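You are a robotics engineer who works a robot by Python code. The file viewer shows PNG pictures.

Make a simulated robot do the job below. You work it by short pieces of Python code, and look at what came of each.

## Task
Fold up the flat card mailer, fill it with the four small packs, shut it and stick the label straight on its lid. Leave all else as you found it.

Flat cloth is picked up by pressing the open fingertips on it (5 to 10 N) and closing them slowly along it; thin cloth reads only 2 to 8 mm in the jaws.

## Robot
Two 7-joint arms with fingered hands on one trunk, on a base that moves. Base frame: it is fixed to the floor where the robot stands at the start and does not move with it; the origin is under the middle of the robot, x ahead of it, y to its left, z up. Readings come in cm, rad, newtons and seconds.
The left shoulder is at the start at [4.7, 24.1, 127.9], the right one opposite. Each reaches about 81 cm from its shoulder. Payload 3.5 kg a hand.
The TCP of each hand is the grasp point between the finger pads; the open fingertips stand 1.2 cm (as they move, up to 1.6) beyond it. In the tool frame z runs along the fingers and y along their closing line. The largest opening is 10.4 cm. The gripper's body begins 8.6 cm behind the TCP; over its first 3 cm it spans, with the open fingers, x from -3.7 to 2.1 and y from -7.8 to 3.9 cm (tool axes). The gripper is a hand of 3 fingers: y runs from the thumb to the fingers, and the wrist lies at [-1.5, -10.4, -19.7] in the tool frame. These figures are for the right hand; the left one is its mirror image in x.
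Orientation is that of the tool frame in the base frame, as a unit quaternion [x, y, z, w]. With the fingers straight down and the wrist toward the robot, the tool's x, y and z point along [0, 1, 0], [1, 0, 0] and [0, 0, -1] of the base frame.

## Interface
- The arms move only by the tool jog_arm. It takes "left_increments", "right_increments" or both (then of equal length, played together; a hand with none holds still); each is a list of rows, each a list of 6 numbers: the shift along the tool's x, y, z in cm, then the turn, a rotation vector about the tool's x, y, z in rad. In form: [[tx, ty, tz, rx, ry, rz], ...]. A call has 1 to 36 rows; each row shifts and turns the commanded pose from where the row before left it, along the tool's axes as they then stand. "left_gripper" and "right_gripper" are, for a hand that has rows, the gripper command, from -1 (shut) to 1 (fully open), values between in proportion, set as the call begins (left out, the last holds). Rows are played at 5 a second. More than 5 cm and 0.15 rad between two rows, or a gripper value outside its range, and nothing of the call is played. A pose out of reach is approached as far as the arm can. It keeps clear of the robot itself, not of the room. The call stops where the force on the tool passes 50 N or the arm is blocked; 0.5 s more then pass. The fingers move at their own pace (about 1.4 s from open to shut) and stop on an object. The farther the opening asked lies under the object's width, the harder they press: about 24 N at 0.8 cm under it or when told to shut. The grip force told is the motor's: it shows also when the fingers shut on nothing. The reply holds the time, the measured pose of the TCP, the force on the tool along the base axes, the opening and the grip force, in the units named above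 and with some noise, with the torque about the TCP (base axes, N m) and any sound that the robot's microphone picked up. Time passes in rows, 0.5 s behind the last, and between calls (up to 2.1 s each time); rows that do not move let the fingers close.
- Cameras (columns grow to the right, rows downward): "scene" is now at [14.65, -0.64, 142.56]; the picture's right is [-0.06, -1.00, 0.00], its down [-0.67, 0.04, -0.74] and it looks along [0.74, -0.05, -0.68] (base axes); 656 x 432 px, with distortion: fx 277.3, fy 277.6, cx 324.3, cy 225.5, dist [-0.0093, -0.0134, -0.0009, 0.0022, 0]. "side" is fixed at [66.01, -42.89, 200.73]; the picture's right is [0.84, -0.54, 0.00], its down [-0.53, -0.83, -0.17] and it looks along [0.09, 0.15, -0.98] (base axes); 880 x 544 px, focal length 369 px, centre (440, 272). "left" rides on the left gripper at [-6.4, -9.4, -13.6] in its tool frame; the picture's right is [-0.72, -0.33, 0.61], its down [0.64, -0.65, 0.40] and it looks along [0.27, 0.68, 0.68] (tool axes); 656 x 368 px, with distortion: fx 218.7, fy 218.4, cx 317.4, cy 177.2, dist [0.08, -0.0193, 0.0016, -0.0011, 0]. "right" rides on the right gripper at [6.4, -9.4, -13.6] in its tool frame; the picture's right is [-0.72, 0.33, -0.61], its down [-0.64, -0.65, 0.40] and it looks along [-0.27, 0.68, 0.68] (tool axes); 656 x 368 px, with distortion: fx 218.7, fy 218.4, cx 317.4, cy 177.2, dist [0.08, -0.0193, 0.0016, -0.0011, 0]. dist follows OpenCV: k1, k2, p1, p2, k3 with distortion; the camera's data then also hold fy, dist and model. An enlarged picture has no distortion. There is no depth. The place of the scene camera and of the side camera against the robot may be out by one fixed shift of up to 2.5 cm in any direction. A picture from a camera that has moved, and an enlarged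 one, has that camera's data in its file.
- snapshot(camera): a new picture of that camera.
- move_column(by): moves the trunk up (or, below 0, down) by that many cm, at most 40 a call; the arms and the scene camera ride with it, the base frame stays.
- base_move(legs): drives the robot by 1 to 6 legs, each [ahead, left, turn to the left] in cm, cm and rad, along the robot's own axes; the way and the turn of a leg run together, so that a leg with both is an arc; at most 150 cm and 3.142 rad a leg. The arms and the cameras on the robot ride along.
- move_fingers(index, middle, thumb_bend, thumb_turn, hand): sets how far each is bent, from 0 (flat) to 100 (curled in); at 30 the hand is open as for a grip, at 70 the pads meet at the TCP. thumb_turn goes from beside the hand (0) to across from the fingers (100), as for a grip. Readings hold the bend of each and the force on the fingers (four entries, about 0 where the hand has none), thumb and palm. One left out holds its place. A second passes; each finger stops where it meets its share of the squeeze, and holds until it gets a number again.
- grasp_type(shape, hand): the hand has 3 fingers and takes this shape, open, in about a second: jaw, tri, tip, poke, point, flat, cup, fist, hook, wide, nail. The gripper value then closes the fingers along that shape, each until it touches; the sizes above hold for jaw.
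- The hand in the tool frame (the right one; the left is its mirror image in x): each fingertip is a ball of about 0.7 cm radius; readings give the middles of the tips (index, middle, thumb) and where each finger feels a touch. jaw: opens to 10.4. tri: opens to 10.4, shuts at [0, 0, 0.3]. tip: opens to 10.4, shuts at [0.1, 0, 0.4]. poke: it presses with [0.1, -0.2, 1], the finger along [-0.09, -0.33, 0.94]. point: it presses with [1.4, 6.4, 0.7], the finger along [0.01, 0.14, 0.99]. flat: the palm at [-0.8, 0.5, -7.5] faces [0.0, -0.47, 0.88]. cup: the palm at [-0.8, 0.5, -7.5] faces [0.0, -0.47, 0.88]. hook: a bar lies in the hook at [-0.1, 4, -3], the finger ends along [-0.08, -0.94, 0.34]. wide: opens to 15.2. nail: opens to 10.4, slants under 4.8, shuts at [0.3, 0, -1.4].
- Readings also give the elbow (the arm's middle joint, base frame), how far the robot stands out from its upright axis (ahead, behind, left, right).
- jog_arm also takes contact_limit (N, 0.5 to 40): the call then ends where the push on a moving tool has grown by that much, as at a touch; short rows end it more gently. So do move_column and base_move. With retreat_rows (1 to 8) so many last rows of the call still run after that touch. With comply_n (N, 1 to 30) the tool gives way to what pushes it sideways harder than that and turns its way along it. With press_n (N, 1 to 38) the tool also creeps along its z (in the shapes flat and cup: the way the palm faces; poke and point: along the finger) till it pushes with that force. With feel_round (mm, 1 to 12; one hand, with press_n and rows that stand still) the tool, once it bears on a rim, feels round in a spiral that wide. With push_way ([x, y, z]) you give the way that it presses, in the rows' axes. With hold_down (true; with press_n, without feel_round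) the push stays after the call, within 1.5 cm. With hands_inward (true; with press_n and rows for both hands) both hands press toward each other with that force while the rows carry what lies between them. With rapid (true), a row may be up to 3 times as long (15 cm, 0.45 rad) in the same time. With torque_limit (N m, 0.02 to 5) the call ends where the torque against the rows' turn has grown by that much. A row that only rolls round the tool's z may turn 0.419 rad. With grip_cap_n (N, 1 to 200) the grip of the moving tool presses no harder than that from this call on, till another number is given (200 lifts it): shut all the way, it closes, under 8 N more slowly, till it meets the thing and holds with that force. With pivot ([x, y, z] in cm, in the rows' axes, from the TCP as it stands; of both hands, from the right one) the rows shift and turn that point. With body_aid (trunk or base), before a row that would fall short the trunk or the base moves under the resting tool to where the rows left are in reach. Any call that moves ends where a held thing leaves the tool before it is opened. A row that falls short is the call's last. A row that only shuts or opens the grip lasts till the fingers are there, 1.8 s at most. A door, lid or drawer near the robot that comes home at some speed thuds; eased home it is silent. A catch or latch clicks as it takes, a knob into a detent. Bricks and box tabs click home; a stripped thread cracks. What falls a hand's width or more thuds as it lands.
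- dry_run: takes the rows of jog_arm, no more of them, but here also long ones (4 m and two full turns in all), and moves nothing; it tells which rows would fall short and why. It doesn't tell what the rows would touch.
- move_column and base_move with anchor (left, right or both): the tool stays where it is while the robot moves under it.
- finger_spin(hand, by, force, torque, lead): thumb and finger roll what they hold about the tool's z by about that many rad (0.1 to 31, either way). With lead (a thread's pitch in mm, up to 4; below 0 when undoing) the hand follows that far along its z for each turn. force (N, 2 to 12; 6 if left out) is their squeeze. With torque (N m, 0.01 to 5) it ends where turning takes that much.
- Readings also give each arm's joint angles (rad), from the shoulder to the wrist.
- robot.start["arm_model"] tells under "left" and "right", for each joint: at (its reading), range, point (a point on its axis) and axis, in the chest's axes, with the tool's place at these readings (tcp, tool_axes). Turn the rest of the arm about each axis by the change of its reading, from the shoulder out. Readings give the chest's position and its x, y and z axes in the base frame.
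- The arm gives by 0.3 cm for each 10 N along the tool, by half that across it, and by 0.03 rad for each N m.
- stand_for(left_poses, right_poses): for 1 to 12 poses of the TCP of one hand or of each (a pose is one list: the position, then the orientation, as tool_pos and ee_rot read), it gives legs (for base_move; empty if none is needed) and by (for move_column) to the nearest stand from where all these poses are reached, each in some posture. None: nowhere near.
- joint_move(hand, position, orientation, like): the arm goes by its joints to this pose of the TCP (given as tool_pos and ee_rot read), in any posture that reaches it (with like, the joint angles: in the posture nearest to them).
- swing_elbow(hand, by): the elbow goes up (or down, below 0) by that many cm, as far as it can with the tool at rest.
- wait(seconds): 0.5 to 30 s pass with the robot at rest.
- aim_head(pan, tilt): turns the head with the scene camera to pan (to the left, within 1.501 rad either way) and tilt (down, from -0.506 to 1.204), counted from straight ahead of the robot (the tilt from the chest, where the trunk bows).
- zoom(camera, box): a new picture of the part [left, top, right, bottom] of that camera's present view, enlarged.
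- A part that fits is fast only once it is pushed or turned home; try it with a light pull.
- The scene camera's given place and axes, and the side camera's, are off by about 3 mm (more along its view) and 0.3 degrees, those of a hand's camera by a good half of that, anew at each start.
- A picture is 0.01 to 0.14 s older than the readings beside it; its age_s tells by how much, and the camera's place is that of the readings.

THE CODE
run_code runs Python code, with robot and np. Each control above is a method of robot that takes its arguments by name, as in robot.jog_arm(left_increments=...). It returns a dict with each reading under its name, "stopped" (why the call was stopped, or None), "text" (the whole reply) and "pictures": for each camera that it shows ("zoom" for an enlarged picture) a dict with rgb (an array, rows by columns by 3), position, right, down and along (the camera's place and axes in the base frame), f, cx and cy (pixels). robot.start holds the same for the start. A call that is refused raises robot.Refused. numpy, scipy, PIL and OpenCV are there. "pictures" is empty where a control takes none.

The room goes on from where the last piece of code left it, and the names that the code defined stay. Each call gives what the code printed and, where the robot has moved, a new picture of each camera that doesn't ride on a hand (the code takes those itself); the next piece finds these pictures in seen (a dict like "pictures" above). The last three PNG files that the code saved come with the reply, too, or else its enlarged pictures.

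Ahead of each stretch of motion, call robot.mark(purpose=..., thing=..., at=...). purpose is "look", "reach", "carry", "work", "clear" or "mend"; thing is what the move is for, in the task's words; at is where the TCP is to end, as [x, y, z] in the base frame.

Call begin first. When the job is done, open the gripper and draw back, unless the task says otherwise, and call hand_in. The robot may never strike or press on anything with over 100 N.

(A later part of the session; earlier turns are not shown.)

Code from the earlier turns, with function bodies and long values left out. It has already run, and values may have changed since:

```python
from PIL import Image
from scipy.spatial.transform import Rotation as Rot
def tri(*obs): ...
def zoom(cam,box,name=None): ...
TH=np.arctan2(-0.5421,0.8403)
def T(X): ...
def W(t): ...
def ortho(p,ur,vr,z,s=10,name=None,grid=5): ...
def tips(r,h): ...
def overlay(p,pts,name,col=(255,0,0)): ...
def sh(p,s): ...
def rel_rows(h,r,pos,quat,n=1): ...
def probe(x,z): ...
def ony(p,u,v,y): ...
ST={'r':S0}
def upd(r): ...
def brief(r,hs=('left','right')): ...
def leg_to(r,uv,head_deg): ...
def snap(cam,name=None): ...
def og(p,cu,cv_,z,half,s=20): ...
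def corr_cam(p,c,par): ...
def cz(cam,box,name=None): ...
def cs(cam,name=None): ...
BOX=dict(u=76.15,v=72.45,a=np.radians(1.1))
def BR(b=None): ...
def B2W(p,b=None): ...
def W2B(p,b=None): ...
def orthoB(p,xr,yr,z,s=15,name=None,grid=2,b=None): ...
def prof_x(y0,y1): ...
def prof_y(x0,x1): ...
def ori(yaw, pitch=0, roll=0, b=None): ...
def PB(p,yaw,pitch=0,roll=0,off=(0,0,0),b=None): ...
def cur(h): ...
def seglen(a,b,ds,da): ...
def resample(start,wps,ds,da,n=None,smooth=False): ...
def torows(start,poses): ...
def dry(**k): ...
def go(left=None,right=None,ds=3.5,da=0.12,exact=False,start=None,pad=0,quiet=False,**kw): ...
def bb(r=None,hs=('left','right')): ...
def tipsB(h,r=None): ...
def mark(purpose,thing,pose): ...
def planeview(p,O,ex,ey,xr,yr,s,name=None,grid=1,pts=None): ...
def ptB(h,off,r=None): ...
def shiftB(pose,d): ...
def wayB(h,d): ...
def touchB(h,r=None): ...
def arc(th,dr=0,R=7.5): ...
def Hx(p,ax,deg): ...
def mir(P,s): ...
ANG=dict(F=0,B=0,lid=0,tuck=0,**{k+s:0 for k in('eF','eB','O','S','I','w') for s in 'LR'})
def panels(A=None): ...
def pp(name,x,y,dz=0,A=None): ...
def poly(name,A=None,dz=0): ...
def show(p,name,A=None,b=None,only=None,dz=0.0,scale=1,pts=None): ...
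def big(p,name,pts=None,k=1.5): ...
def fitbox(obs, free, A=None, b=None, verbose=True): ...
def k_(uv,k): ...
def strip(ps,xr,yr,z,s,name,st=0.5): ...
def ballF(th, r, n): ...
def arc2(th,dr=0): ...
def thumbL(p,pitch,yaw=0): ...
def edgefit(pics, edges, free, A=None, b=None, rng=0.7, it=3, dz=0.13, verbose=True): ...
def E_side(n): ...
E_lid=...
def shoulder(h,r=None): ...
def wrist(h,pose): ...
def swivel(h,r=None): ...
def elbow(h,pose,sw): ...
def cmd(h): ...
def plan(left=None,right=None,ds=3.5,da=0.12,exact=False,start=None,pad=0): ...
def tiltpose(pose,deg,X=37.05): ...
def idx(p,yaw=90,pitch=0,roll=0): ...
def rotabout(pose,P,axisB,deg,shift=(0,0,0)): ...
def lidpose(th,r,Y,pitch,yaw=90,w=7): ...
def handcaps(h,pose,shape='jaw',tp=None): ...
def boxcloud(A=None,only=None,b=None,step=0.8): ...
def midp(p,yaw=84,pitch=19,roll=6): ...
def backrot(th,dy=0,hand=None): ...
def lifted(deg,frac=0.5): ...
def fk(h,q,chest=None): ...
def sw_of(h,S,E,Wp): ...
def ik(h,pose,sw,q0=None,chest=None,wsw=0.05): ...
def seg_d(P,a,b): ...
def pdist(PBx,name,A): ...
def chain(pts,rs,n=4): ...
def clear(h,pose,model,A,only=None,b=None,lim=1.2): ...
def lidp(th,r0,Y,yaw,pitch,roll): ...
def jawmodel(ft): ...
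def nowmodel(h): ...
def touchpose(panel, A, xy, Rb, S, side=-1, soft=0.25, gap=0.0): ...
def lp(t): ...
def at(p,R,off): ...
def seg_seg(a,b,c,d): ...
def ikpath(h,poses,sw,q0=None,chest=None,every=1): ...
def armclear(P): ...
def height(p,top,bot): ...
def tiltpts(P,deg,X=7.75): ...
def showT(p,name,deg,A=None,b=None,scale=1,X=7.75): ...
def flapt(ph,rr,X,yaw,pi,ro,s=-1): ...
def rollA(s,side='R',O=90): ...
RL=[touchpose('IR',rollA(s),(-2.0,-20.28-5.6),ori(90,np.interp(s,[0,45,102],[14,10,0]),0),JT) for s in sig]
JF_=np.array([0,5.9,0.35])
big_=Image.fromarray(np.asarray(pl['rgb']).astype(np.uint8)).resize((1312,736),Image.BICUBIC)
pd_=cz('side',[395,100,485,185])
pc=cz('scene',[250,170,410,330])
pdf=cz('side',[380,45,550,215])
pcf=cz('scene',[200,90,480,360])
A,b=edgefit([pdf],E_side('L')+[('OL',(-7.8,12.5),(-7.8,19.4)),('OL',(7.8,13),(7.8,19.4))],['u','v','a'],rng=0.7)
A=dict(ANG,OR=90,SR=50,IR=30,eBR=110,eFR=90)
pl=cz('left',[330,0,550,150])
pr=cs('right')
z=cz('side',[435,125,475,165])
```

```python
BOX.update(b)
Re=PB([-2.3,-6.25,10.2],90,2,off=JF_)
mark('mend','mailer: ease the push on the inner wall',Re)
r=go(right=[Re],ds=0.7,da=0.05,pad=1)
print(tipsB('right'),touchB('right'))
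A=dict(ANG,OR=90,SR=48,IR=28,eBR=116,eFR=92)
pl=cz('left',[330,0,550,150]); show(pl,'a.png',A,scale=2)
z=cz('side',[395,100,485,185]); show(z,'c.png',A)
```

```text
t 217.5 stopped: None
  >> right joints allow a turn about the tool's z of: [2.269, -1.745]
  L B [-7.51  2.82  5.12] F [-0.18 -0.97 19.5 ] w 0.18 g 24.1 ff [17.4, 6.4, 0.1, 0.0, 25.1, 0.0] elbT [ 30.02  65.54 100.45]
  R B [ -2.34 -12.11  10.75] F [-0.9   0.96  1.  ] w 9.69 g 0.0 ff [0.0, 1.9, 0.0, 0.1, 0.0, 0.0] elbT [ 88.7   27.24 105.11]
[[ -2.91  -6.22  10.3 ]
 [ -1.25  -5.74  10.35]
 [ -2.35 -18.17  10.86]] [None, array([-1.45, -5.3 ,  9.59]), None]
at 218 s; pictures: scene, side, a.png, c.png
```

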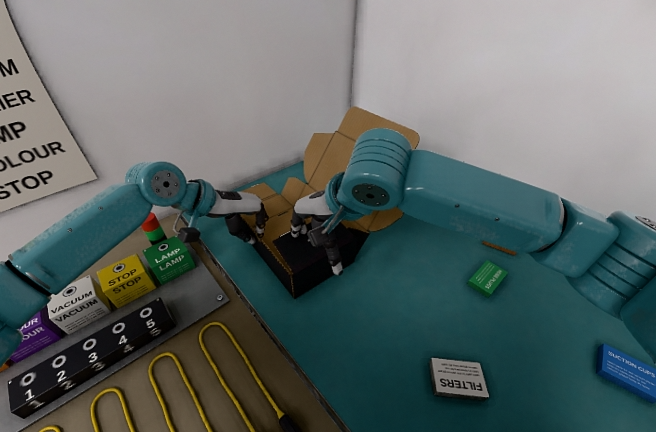

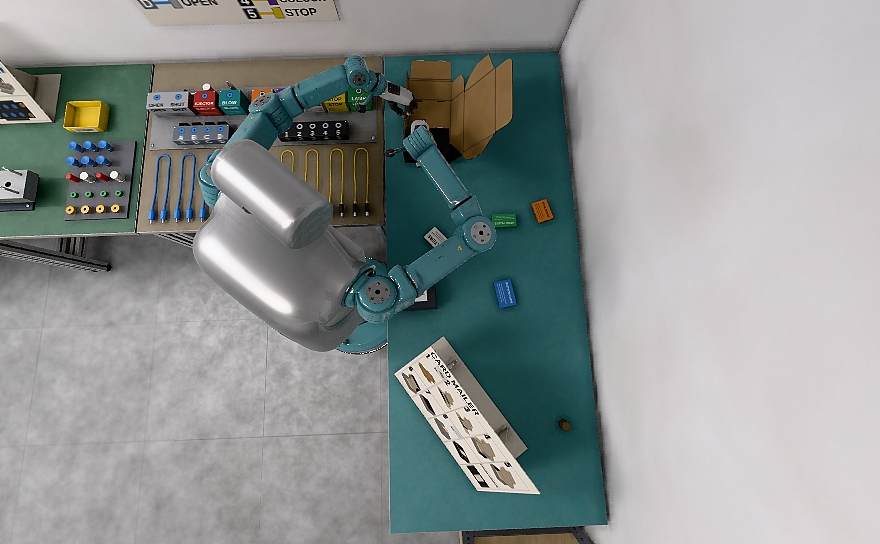

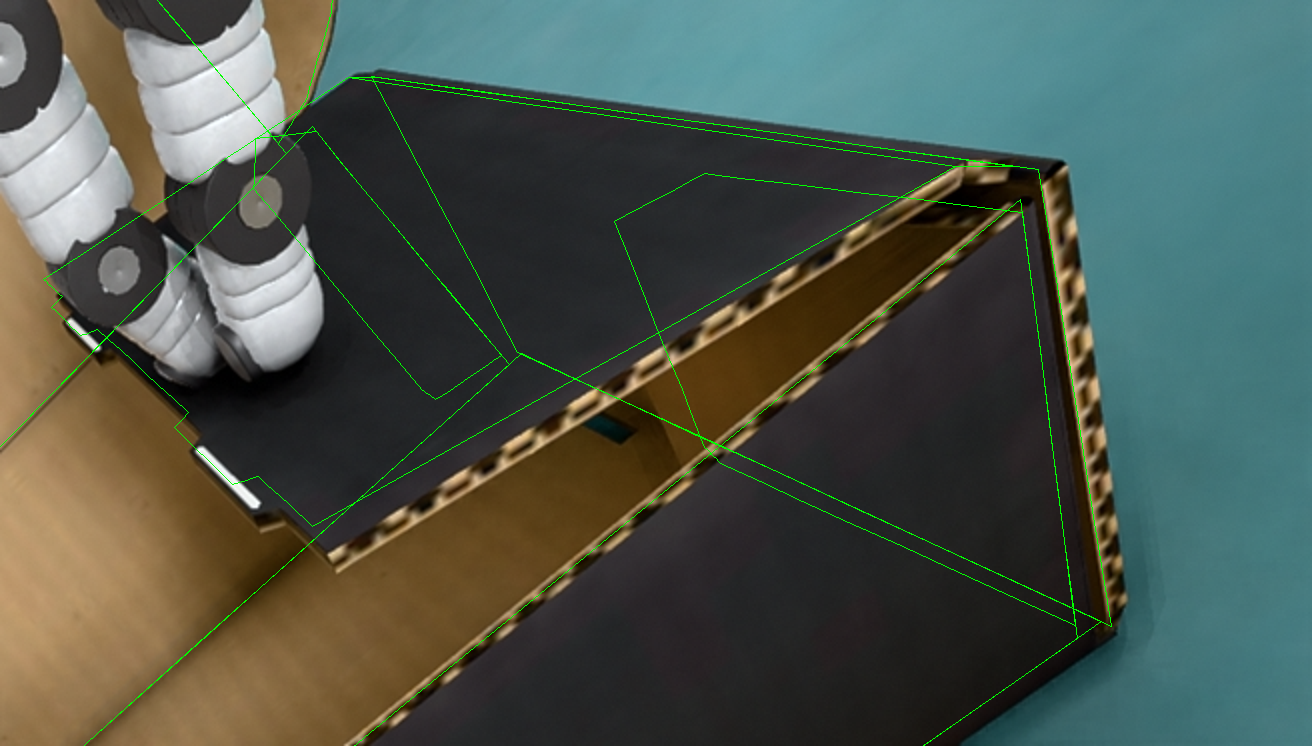

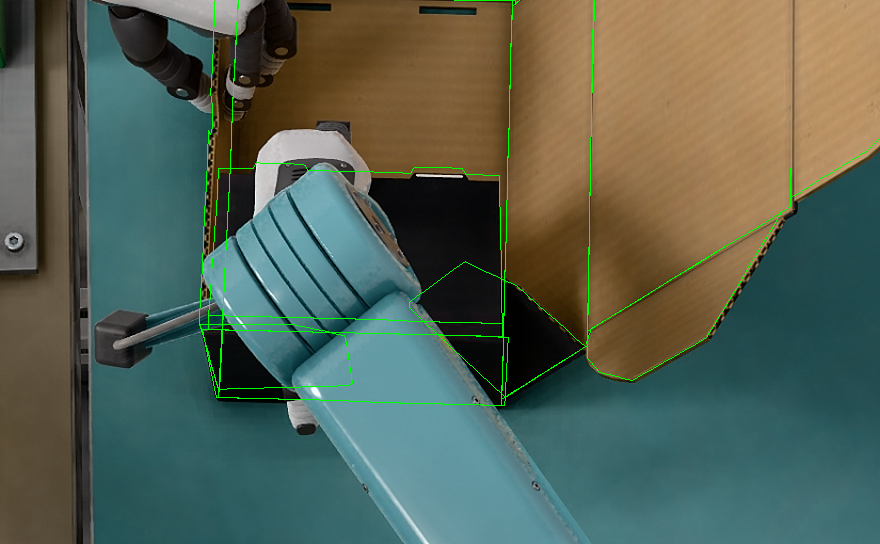

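```python
r=ST['r']
def chest_for(head,uv=None,dz=0):
    r=ST['r']; x,y,th=r['robot x, y, heading']; Rz=Rot.from_euler('z',np.radians(head)+TH-th).as_matrix(); c=np.array([x,y,0]); c2=c if uv is None else W([uv[0],uv[1],0])
    return (c2+Rz@(np.array(r['chest position'])-c)+[0,0,dz],Rz@np.array(r['chest axes']).T)
print(T([*r['robot x, y, heading'][:2],0]),np.degrees(r['robot x, y, heading'][2]-TH))
def hookp(th,Y,yaw,pi,rr=28.0,gap=0.0):
    t=np.radians(th); return PB([7.65+rr*np.cos(t)+(1.0+gap)*np.sin(t),Y,0.15+rr*np.sin(t)-(1.0+gap)*np.cos(t)],yaw,pi,off=JF_)
for head in(54,40,36):
    ch=chest_for(head); print('heading',head)
    ikpath('right',[cur('right')],80,chest=ch); ikpath('left',[cur('left')],62,chest=ch)
    ikpath('left',[PB([26,3,27],10,28,off=JF_),PB([25.8,3,23.5],10,24,off=JF_),PB([18,3,26.5],10,20,off=JF_),PB([10.5,3,27.8],10,15,off=JF_)],62,chest=ch)
print(poly('tuck',ANG).round(1))
```

```text
[40.03 16.87  0.  ] 54.198469762195934
heading 54
0 q [ 1.59  0.42 -1.41  1.73  1.02 -1.21  0.75] err 0.0 sw 80 elbT [ 89.  27. 108.] wrT [ 74.  51. 111.] board/disp (17.5, 22.5)
0 q [ 1.27  0.51 -1.01  1.27  1.37 -0.99 -0.42] err 0.0 sw 62 elbT [ 30.  65. 101.] wrT [ 55.  77. 103.] board/disp (65.3, 48.6)
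0 q [ 1.87 -0.29 -2.16  0.2   2.84 -0.43 -0.73] err 3.64 sw 62 elbT [ 51.  54. 114.] wrT [ 75.  69. 115.] board/disp (61.6, 43.2)
1 q [ 1.84 -0.3  -2.23  0.2   2.84 -0.45 -0.7 ] err 3.95 sw 62 elbT [ 51.  54. 113.] wrT [ 75.  69. 114.] board/disp (61.5, 42.7)
2 q [ 1.83 -0.17 -1.07  0.27  1.54 -0.85 -0.52] err 0.0 sw 62 elbT [ 49.  57. 116.] wrT [ 72.  73. 120.] board/disp (63.8, 45.6)
3 q [ 1.73  0.19 -1.04  0.95  1.33 -1.06 -0.13] err 0.0 sw 62 elbT [ 41.  64. 113.] wrT [ 65.  74. 123.] board/disp (65.3, 48.3)
heading 40
0 q [ 1.63  0.04 -1.45  1.39  1.1  -1.12  0.55] err 0.0 sw 80 elbT [ 84.  24. 109.] wrT [ 74.  51. 111.] board/disp (15.4, 22.2)
0 q [ 0.95  0.87 -0.67  1.59  1.3  -1.02 -0.31] err 0.0 sw 62 elbT [29. 68. 99.] wrT [ 55.  77. 103.] board/disp (63.0, 45.5)
0 q [ 1.69  0.18 -1.07  0.66  1.34 -0.68 -0.23] err 0.0 sw 62 elbT [ 52.  62. 112.] wrT [ 78.  73. 117.] board/disp (63.0, 44.3)
1 q [ 1.67  0.15 -1.07  0.59  1.35 -0.71 -0.27] err 0.0 sw 62 elbT [ 53.  62. 111.] wrT [ 78.  73. 115.] board/disp (62.8, 43.9)
2 q [ 1.63  0.45 -1.02  1.12  1.21 -0.95  0.02] err 0.0 sw 62 elbT [ 46.  67. 110.] wrT [ 72.  73. 120.] board/disp (63.0, 45.4)
3 q [ 1.62  0.64 -0.97  1.38  1.26 -1.15  0.09] err 0.0 sw 62 elbT [ 40.  70. 111.] wrT [ 65.  74. 123.] board/disp (63.0, 45.5)
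heading 36
0 q [ 1.63 -0.07 -1.46  1.29  1.14 -1.09  0.48] err 0.0 sw 80 elbT [ 82.  24. 109.] wrT [ 74.  51. 111.] board/disp (15.3, 22.1)
0 q [ 0.8   0.95 -0.52  1.66  1.3  -1.04 -0.29] err 0.0 sw 62 elbT [29. 68. 99.] wrT [ 55.  77. 103.] board/disp (62.2, 44.5)
0 q [ 1.64  0.35 -1.05  0.87  1.23 -0.72 -0.08] err 0.0 sw 62 elbT [ 52.  65. 110.] wrT [ 78.  73. 117.] board/disp (62.2, 44.1)
1 q [ 1.62  0.33 -1.05  0.83  1.23 -0.75 -0.1 ] err 0.0 sw 62 elbT [ 52.  64. 110.] wrT [ 78.  73. 115.] board/disp (62.2, 43.8)
2 q [ 1.59  0.58 -0.99  1.24  1.18 -0.98  0.08] err 0.0 sw 62 elbT [ 46.  69. 110.] wrT [ 72.  73. 120.] board/disp (62.2, 44.5)
3 q [ 1.59  0.76 -0.93  1.47  1.25 -1.17  0.13] err 0.0 sw 62 elbT [ 41.  71. 110.] wrT [ 65.  74. 123.] board/disp (62.2, 44.5)
[[ 20.6  10.5  18.5]
 [ 23.4  10.5  22.5]
 [ 24.   10.2  23.3]
 [ 24.4   9.4  23.9]
 [ 24.6   8.4  24.1]
 [ 24.6  -8.4  24.1]
 [ 24.4  -9.4  23.9]
 [ 24.  -10.2  23.3]
 [ 23.4 -10.5  22.5]
 [ 20.6 -10.5  18.5]]
at 218 s; pictures: none, as the robot has not moved
```

```python
mark('mend','mailer: turn so the left hand can reach the lid',cur('left'))
r=upd(robot.base_move(legs=[[0,0,float(np.radians(-16.0))]],anchor='both')); bb(r)
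print(T([*r['robot x, y, heading'][:2],0]),np.degrees(r['robot x, y, heading'][2]-TH),tipsB('right'),tipsB('left'),swivel('left'),swivel('right'))
pdf=cz('side',[380,45,550,215]); 
A,b=edgefit([pdf],E_side('L')+[('OL',(-7.8,12.5),(-7.8,19.4)),('OL',(7.8,13),(7.8,19.4))],['u','v','a'],rng=0.7)
A=dict(ANG,OR=89,SR=48,IR=28,eBR=116,eFR=97)
show(pdf,'a.png',A,b); ps=cs('scene'); show(ps,'b.png',A,b,scale=2)
pl=cz('left',[330,0,550,150]); show(pl,'c.png',A,b,scale=1.5)
```

```text
t 221.2 stopped: None
  L B [-7.33  2.85  4.94] F [-0.65  1.13 21.5 ] w 0.19 g 24.1 ff [17.6, 6.7, 0.1, 0.0, 26.0, 0.0] elbT [ 28.42  69.26 102.11]
  R B [ -2.2  -12.2   10.52] F [-0.12 -1.06  2.1 ] w 9.68 g 0.2 ff [0.1, 1.9, 0.0, 0.0, 0.1, 0.0] elbT [ 82.71  24.27 106.12]
[39.76 16.52  0.  ] 37.69728526242822 [[ -2.72  -6.3   10.07]
 [ -1.    -6.34   9.88]
 [ -2.18 -18.18  10.43]] [[-7.02  2.4   4.51]
 [-6.96  3.8   4.79]
 [-8.16  2.79  4.64]] 72.64835510137698 69.82429081491749
{'u': 75.87, 'v': 72.48, 'a': -1.17} n 27 med 0.022
at 222 s; pictures: scene, side, a.png, b.png, c.png
```

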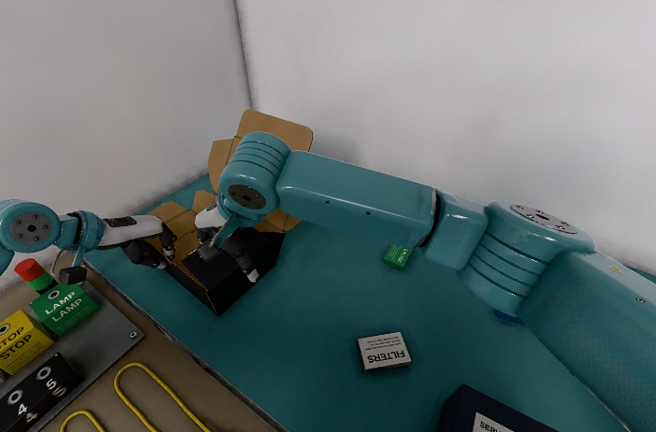

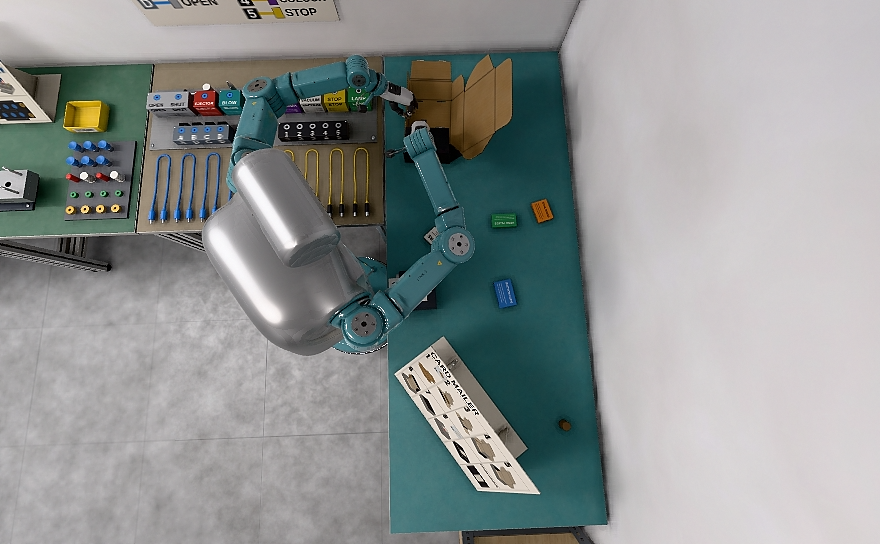

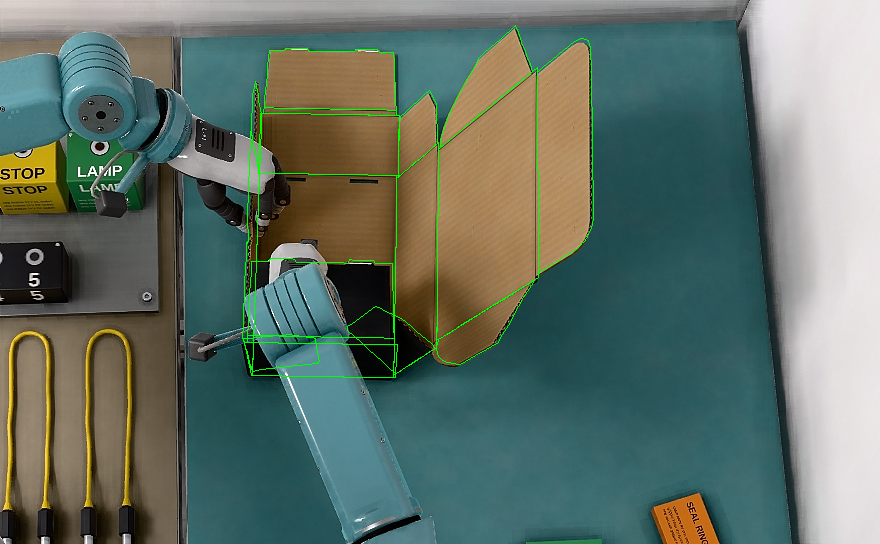

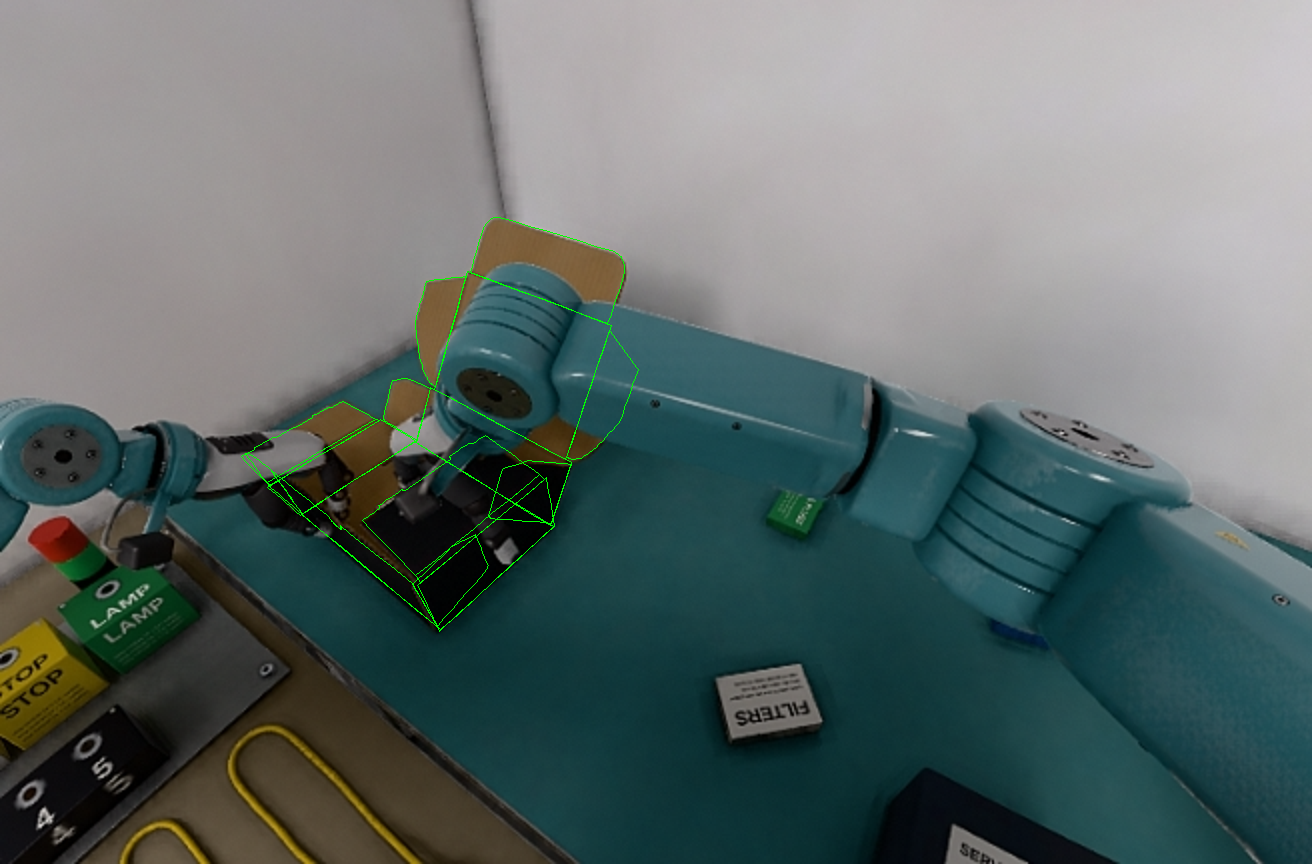

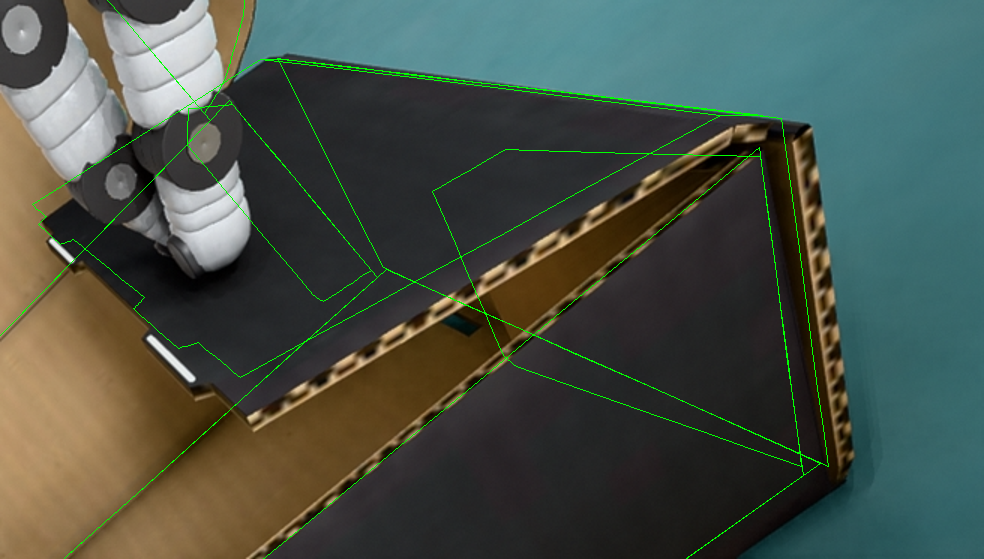

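```python
BOX.update(b)
Lc=cur('left'); L1=[shiftB(Lc,[0,0,0.0]),shiftB(Lc,[-0.2,0.1,0.3]),PB([-7.6,3.2,7.2],2,9)]
print(W2B(cmd('left')[0]),W2B(Lc[0]))
mark('clear','mailer: front wall',L1[-1])
r=go(left=L1,ds=0.45,da=0.05,left_gripper=0.7)
print(tipsB('right'),touchB('right'),tipsB('left'))
pdf=cz('side',[380,45,550,215]); 
A,b=edgefit([pdf],E_side('L')+[('OL',(-7.8,12.5),(-7.8,19.4)),('OL',(7.8,13),(7.8,19.4))],['u','v','a'],rng=0.7)
A=dict(ANG,OR=88,SR=52,IR=29,eBR=116,eFR=97,F=84)
show(pdf,'a.png',A,b); ps=cz('scene',[130,180,310,330]); show(ps,'b.png',A,b,scale=1.5)
pl=cz('left',[300,0,560,190]); show(pl,'c.png',A,b,scale=1.5)
```

```text
[-7.69  2.73  3.69] [-7.51  2.9   4.94]
t 226.7 stopped: None
  >> left joints allow a turn about the tool's z of: [1.745, -3.316]
  L B [-7.65  3.2   7.02] F [ 0.72 -0.36  0.3 ] w 9.04 g 0.1 ff [0.1, 0.0, 0.0, 0.1, 0.0, 0.0] elbT [ 28.52  69.33 102.9 ]
  R B [ -2.46 -12.13  10.61] F [-0.22  0.33  1.9 ] w 9.66 g 0.0 ff [0.1, 2.3, 0.0, 0.0, 0.1, 0.1] elbT [ 82.71  24.27 106.12]
[[ -2.91  -6.23  10.18]
 [ -1.3   -6.2   10.07]
 [ -2.52 -18.12  10.49]] [None, array([-1.46, -6.  ,  9.41]), None] [[ -2.55   2.76   7.3 ]
 [ -2.61   4.49   7.3 ]
 [-12.78   3.09   5.99]]
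{'u': 75.95, 'v': 72.56, 'a': -1.87} n 27 med 0.023
at 228 s; pictures: scene, side, a.png, b.png, c.png
```

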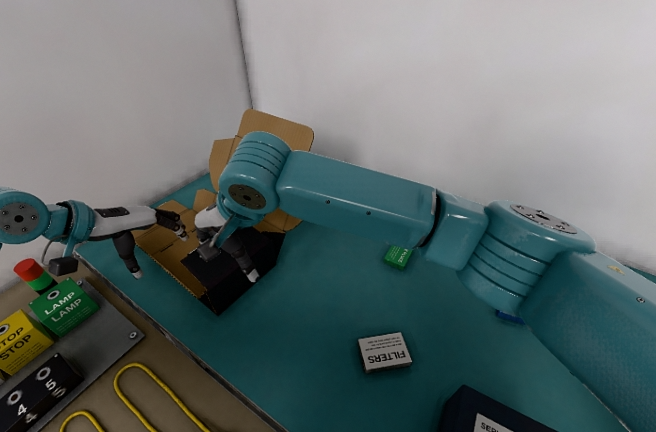

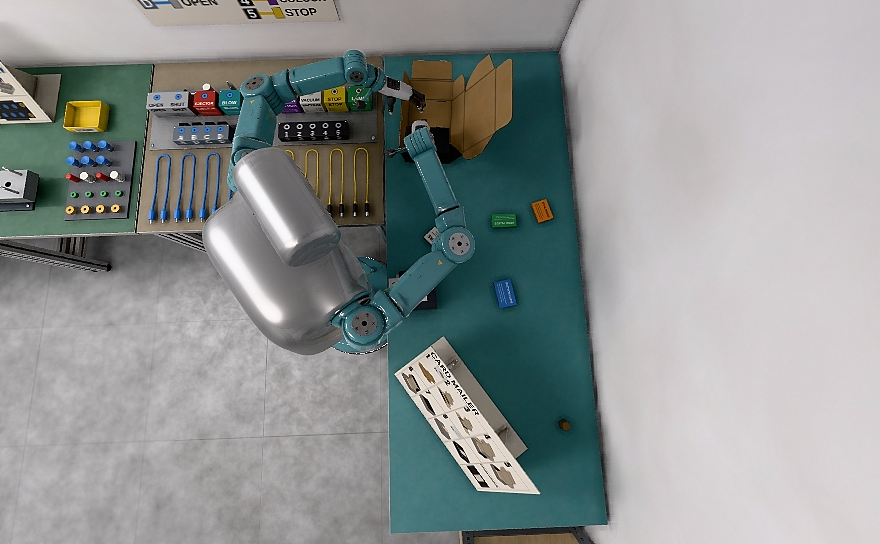

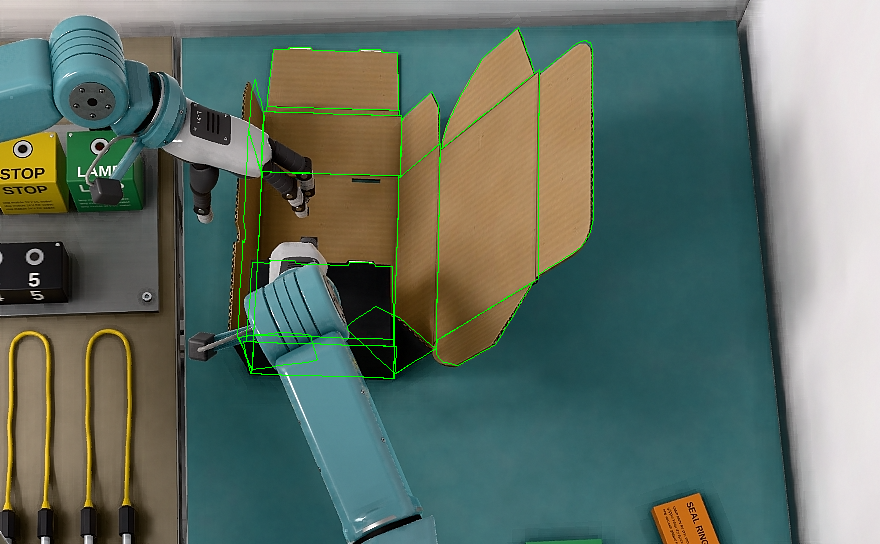

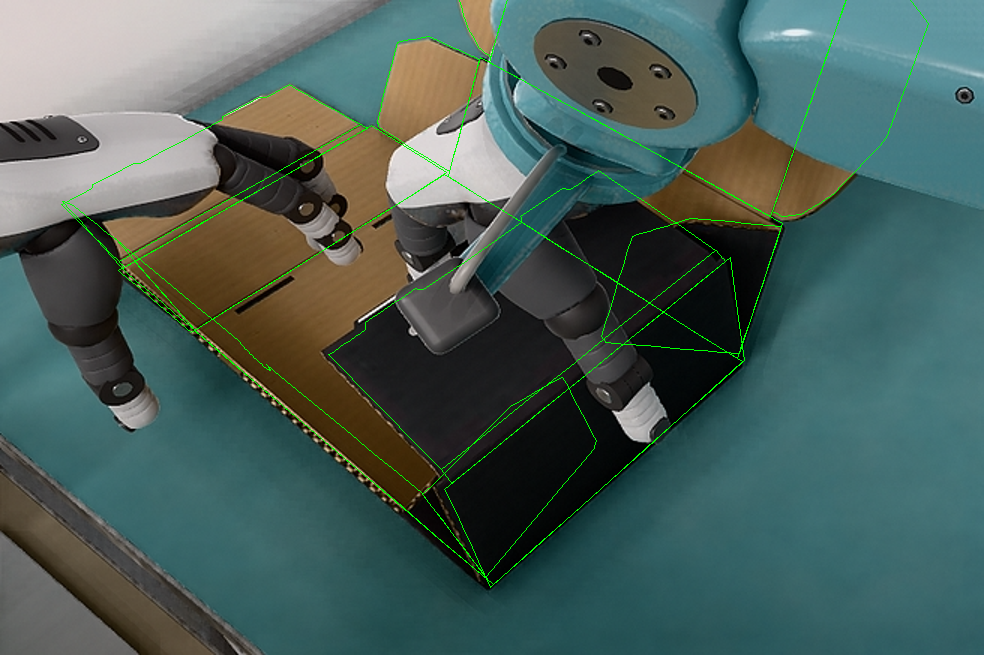

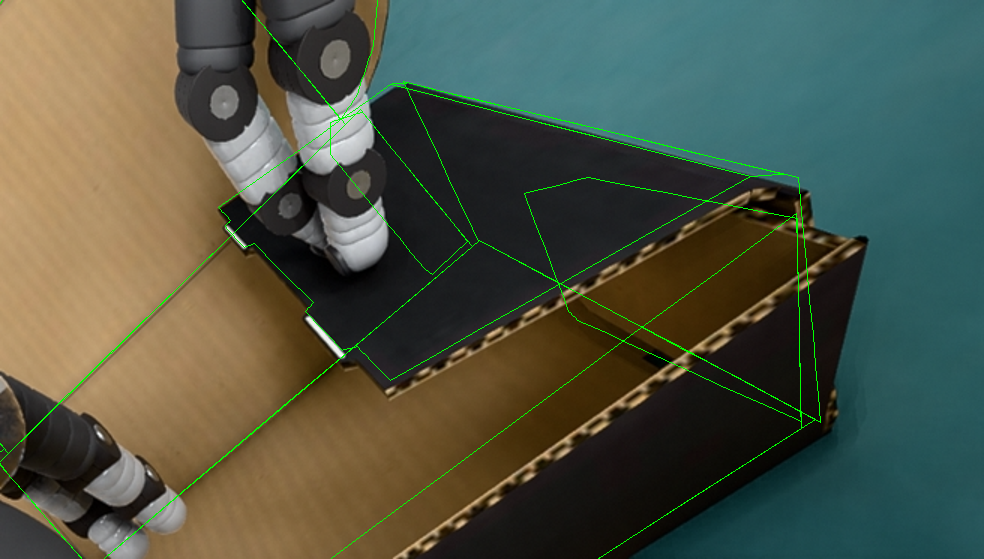

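```python
BOX.update(b); ANG.update(F=74,OR=88,SR=52,IR=29,eBR=116,eFR=97)
JL=np.array([0.25,5.1,0.35]); LM=nowmodel('left')
Lr=[PB(p,y,pi,off=JL) for p,y,pi in[([3,4,16],4,13),([13.5,4,24.3],7,19),([22,4,27],10,24),([26.2,4,26.2],10,24),([26.3,4,22.9],10,22)]]
def Lpull(th,pi): t=np.radians(th); return PB([7.65+29.4*np.cos(t)+0.95,4,0.15+29.4*np.sin(t)-1.6],10,pi,off=JL)
Lp=[Lpull(t,pi) for t,pi in[(56,21),(64,19),(72,17),(80,14),(88,12)]]
for p in Lr: print(clear('left',p,LM,ANG,lim=2))
for t,p in zip((56,64,72,80,88),Lp): print(t,clear('left',p,LM,dict(ANG,B=t,lid=0),lim=2))
ikpath('left',Lr+Lp,70,every=2); dry(left=Lr,ds=2.8)
```

```text
index0/tuck:1.75o middle0/tuck:1.57o
index2/tuck:0.27o middle1/tuck:0.55o
56 index2/tuck:-0.51o middle1/tuck:-0.03o
64 index2/tuck:-0.44o middle1/tuck:-0.00o
72 index2/tuck:-0.37o middle1/tuck:0.01o
80 index2/tuck:-0.27o middle1/tuck:0.03o
88 index2/tuck:-0.21o middle0/tuck:-0.01o
0 q [ 1.33  0.94 -0.97  1.58  1.4  -0.94 -0.11] err 0.0 sw 70 elbT [ 33.  71. 106.] wrT [ 59.  77. 112.] board/disp (62.6, 45.0)
2 q [ 1.72  0.39 -1.19  0.9   1.37 -0.76 -0.07] err 0.0 sw 70 elbT [ 50.  66. 113.] wrT [ 76.  74. 119.] board/disp (62.6, 45.0)
4 q [ 1.88  0.01 -2.28  0.2   2.84 -0.63 -0.67] err 0.01 sw 70 elbT [ 57.  58. 114.] wrT [ 80.  74. 116.] board/disp (61.2, 42.7)
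6 q [ 1.73  0.35 -1.2   0.84  1.38 -0.84 -0.1 ] err 0.0 sw 70 elbT [ 50.  65. 113.] wrT [ 76.  74. 119.] board/disp (62.6, 44.9)
8 q [ 1.75  0.59 -1.16  1.19  1.37 -1.05  0.04] err 0.0 sw 70 elbT [ 44.  69. 114.] wrT [ 70.  75. 123.] board/disp (62.6, 45.0)
9 q [ 1.75  0.71 -1.14  1.33  1.39 -1.12  0.08] err 0.0 sw 70 elbT [ 41.  70. 114.] wrT [ 66.  75. 124.] board/disp (62.6, 45.0)
15 rows: every row is in reach
left fingertips at the last pose, as now bent (base frame): [[126.7, 7.3, 102.9], [127.4, 8.9, 102.9], [118.3, 11.9, 99.1]]
at 230 s; pictures: scene, side
```

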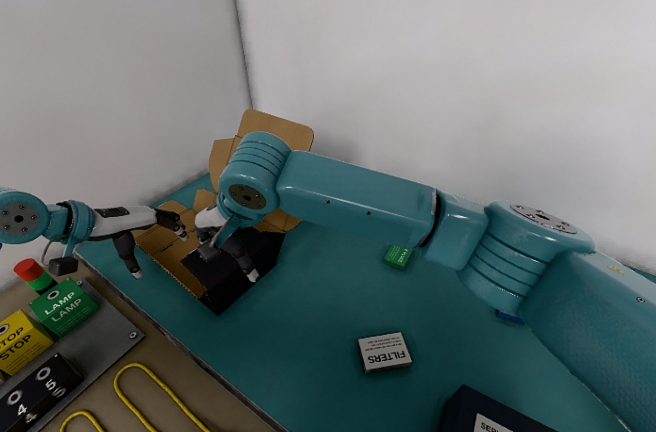

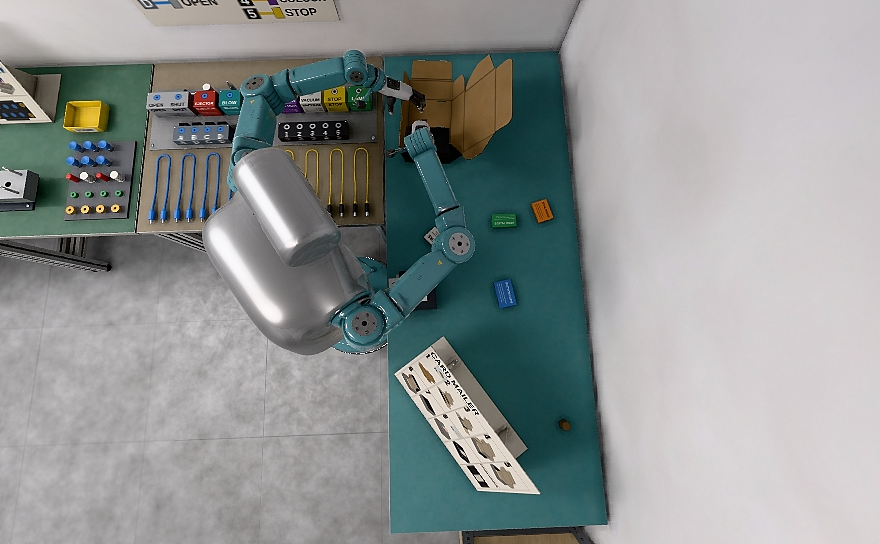

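```python
Lr=[PB(p,y,pi,off=JL) for p,y,pi in[([3,3.6,16],5,13),([13.5,2.5,24.3],9,19),([22,1.2,27],13,23),([26.2,0.6,26.0],14,23),([26.4,0.6,22.9],14,22)]]
def Lpull(th,pi): t=np.radians(th); return PB([7.65+29.4*np.cos(t)+1.05,0.6,0.15+29.4*np.sin(t)-1.6],14,pi,off=JL)
Lp=[Lpull(t,pi) for t,pi in[(56,21),(64,19),(72,17),(80,14),(88,12)]]
ikpath('left',Lr+Lp,70,every=2)
mark('mend','mailer: stand the back wall up by the lid',Lp[-1])
r=go(left=Lr,ds=2.6); print(tipsB('left'),touchB('left'))
pdf=cz('side',[380,45,550,215]); show(pdf,'a.png')
pl=cs('left'); show(pl,'b.png',scale=1.5)
```

```text
0 q [ 1.32  0.94 -0.96  1.61  1.36 -0.94 -0.06] err 0.0 sw 70 elbT [ 33.  71. 106.] wrT [ 59.  76. 112.] board/disp (62.6, 45.0)
2 q [ 1.7   0.4  -1.18  1.07  1.15 -0.83  0.21] err 0.0 sw 70 elbT [ 49.  66. 112.] wrT [ 76.  70. 119.] board/disp (62.6, 45.0)
4 q [ 1.69  0.21 -1.21  0.78  1.17 -0.73  0.12] err 0.0 sw 70 elbT [ 54.  63. 112.] wrT [ 81.  69. 116.] board/disp (62.5, 43.9)
6 q [ 1.69  0.39 -1.18  1.08  1.12 -0.89  0.24] err 0.0 sw 70 elbT [ 50.  66. 112.] wrT [ 77.  69. 119.] board/disp (62.6, 44.9)
8 q [ 1.72  0.6  -1.14  1.38  1.19 -1.11  0.31] err 0.0 sw 70 elbT [ 44.  69. 113.] wrT [ 70.  70. 123.] board/disp (62.6, 45.0)
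9 q [ 1.72  0.71 -1.12  1.51  1.24 -1.18  0.33] err 0.0 sw 70 elbT [ 41.  70. 113.] wrT [ 66.  70. 124.] board/disp (62.6, 45.0)
t 233.4 stopped: None
  >> left joints allow a turn about the tool's z of: [0.175, -1.047]
  L B [21.7  -0.68 21.29] F [ 0.17 -0.25  0.7 ] w 9.04 g 0.0 ff [0.0, 0.1, 0.0, 0.1, 0.0, 0.1] elbT [ 54.33  61.85 109.34]
  R B [ -2.36 -12.23  10.61] F [-0.3   1.49  2.7 ] w 9.7 g 0.1 ff [0.0, 2.3, 0.0, 0.0, 0.0, 0.1] elbT [ 82.71  24.27 106.12]
[[26.57 -0.13 22.79]
 [26.17  1.55 22.81]
 [17.1  -1.71 19.04]] []
at 234 s; pictures: scene, side, a.png, b.png
```

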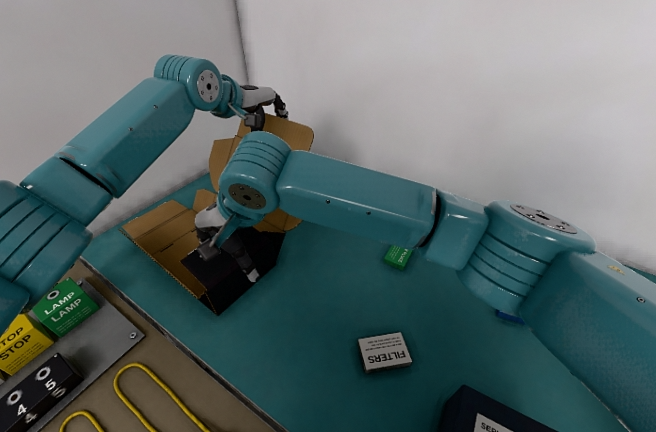

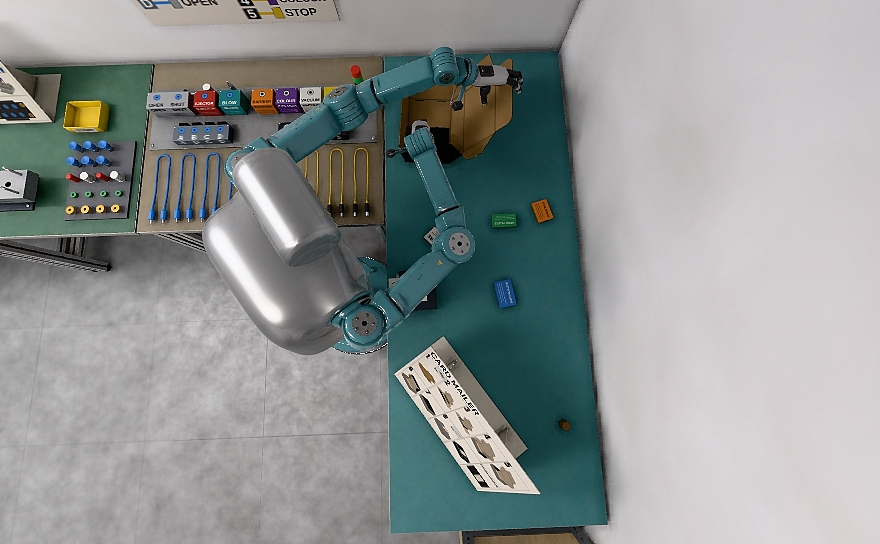

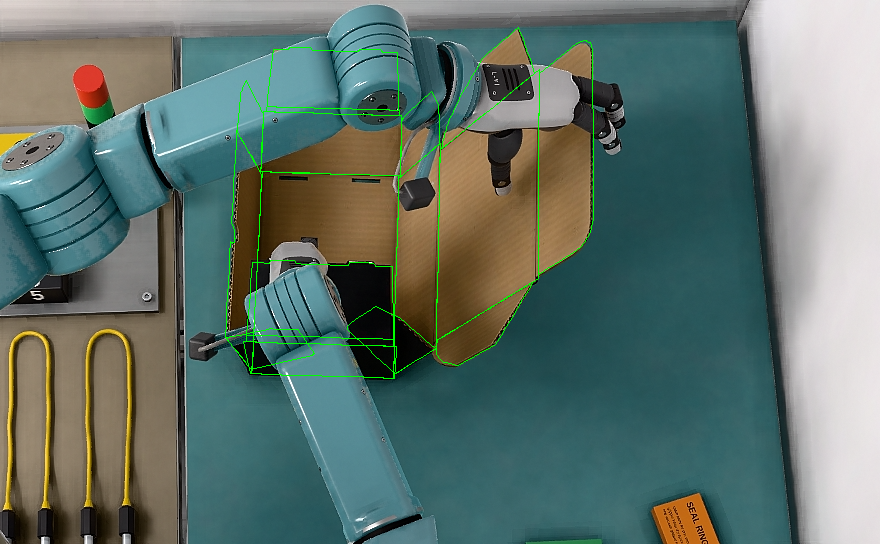

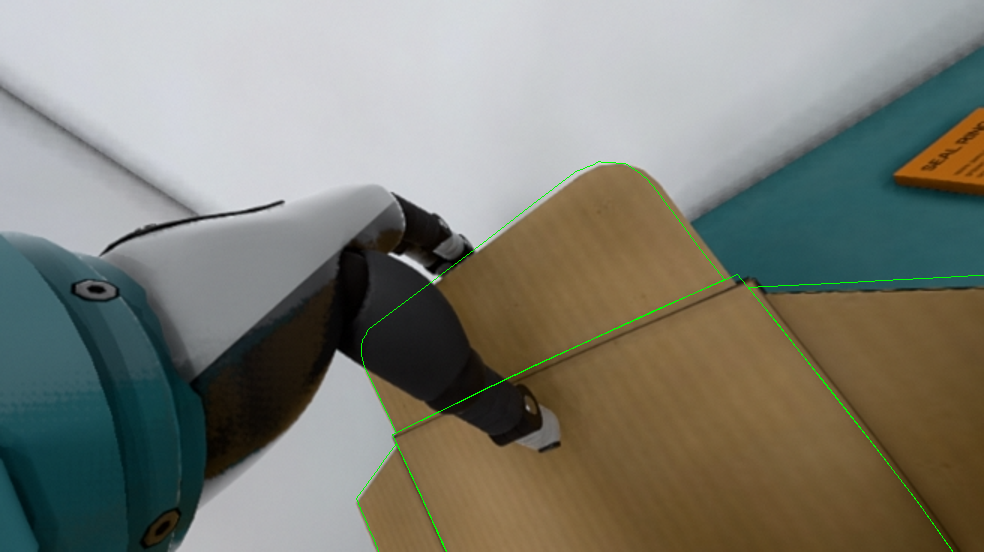

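```python
r=go(left=Lp,ds=1.2,da=0.08); print(tipsB('left'),touchB('left'),tipsB('right'),touchB('right'))
pdf=cz('side',[380,45,550,215]); A=dict(ANG,B=86,lid=2,eBR=92); show(pdf,'a.png',A)
ps=cz('scene',[100,90,340,330]); show(ps,'b.png',A,scale=1.5)
pr=cs('right'); show(pr,'c.png',A,scale=2)
```

```text
t 239.5 stopped: None
  >> left joints allow a turn about the tool's z of: [1.222, -2.269]
  L B [ 4.69 -0.96 27.09] F [-0.77  1.29  0.6 ] w 9.06 g 0.0 ff [0.1, 0.1, 0.0, 0.0, 0.0, 0.0] elbT [ 42.45  69.62 109.43]
  R B [ -2.34 -12.25  10.57] F [0.3  0.09 1.4 ] w 9.68 g 0.0 ff [0.0, 1.4, 0.1, 0.0, 0.0, 0.0] elbT [ 82.63  24.3  106.32]
[[ 9.74 -0.32 27.71]
 [ 9.32  1.36 27.71]
 [-0.22 -2.13 25.72]] [] [[ -2.86  -6.35  10.13]
 [ -1.16  -6.3   10.1 ]
 [ -2.32 -18.23  10.46]] [None, array([-1.4 , -6.08,  9.28]), None]
at 241 s; pictures: scene, side, a.png, b.png, c.png
```

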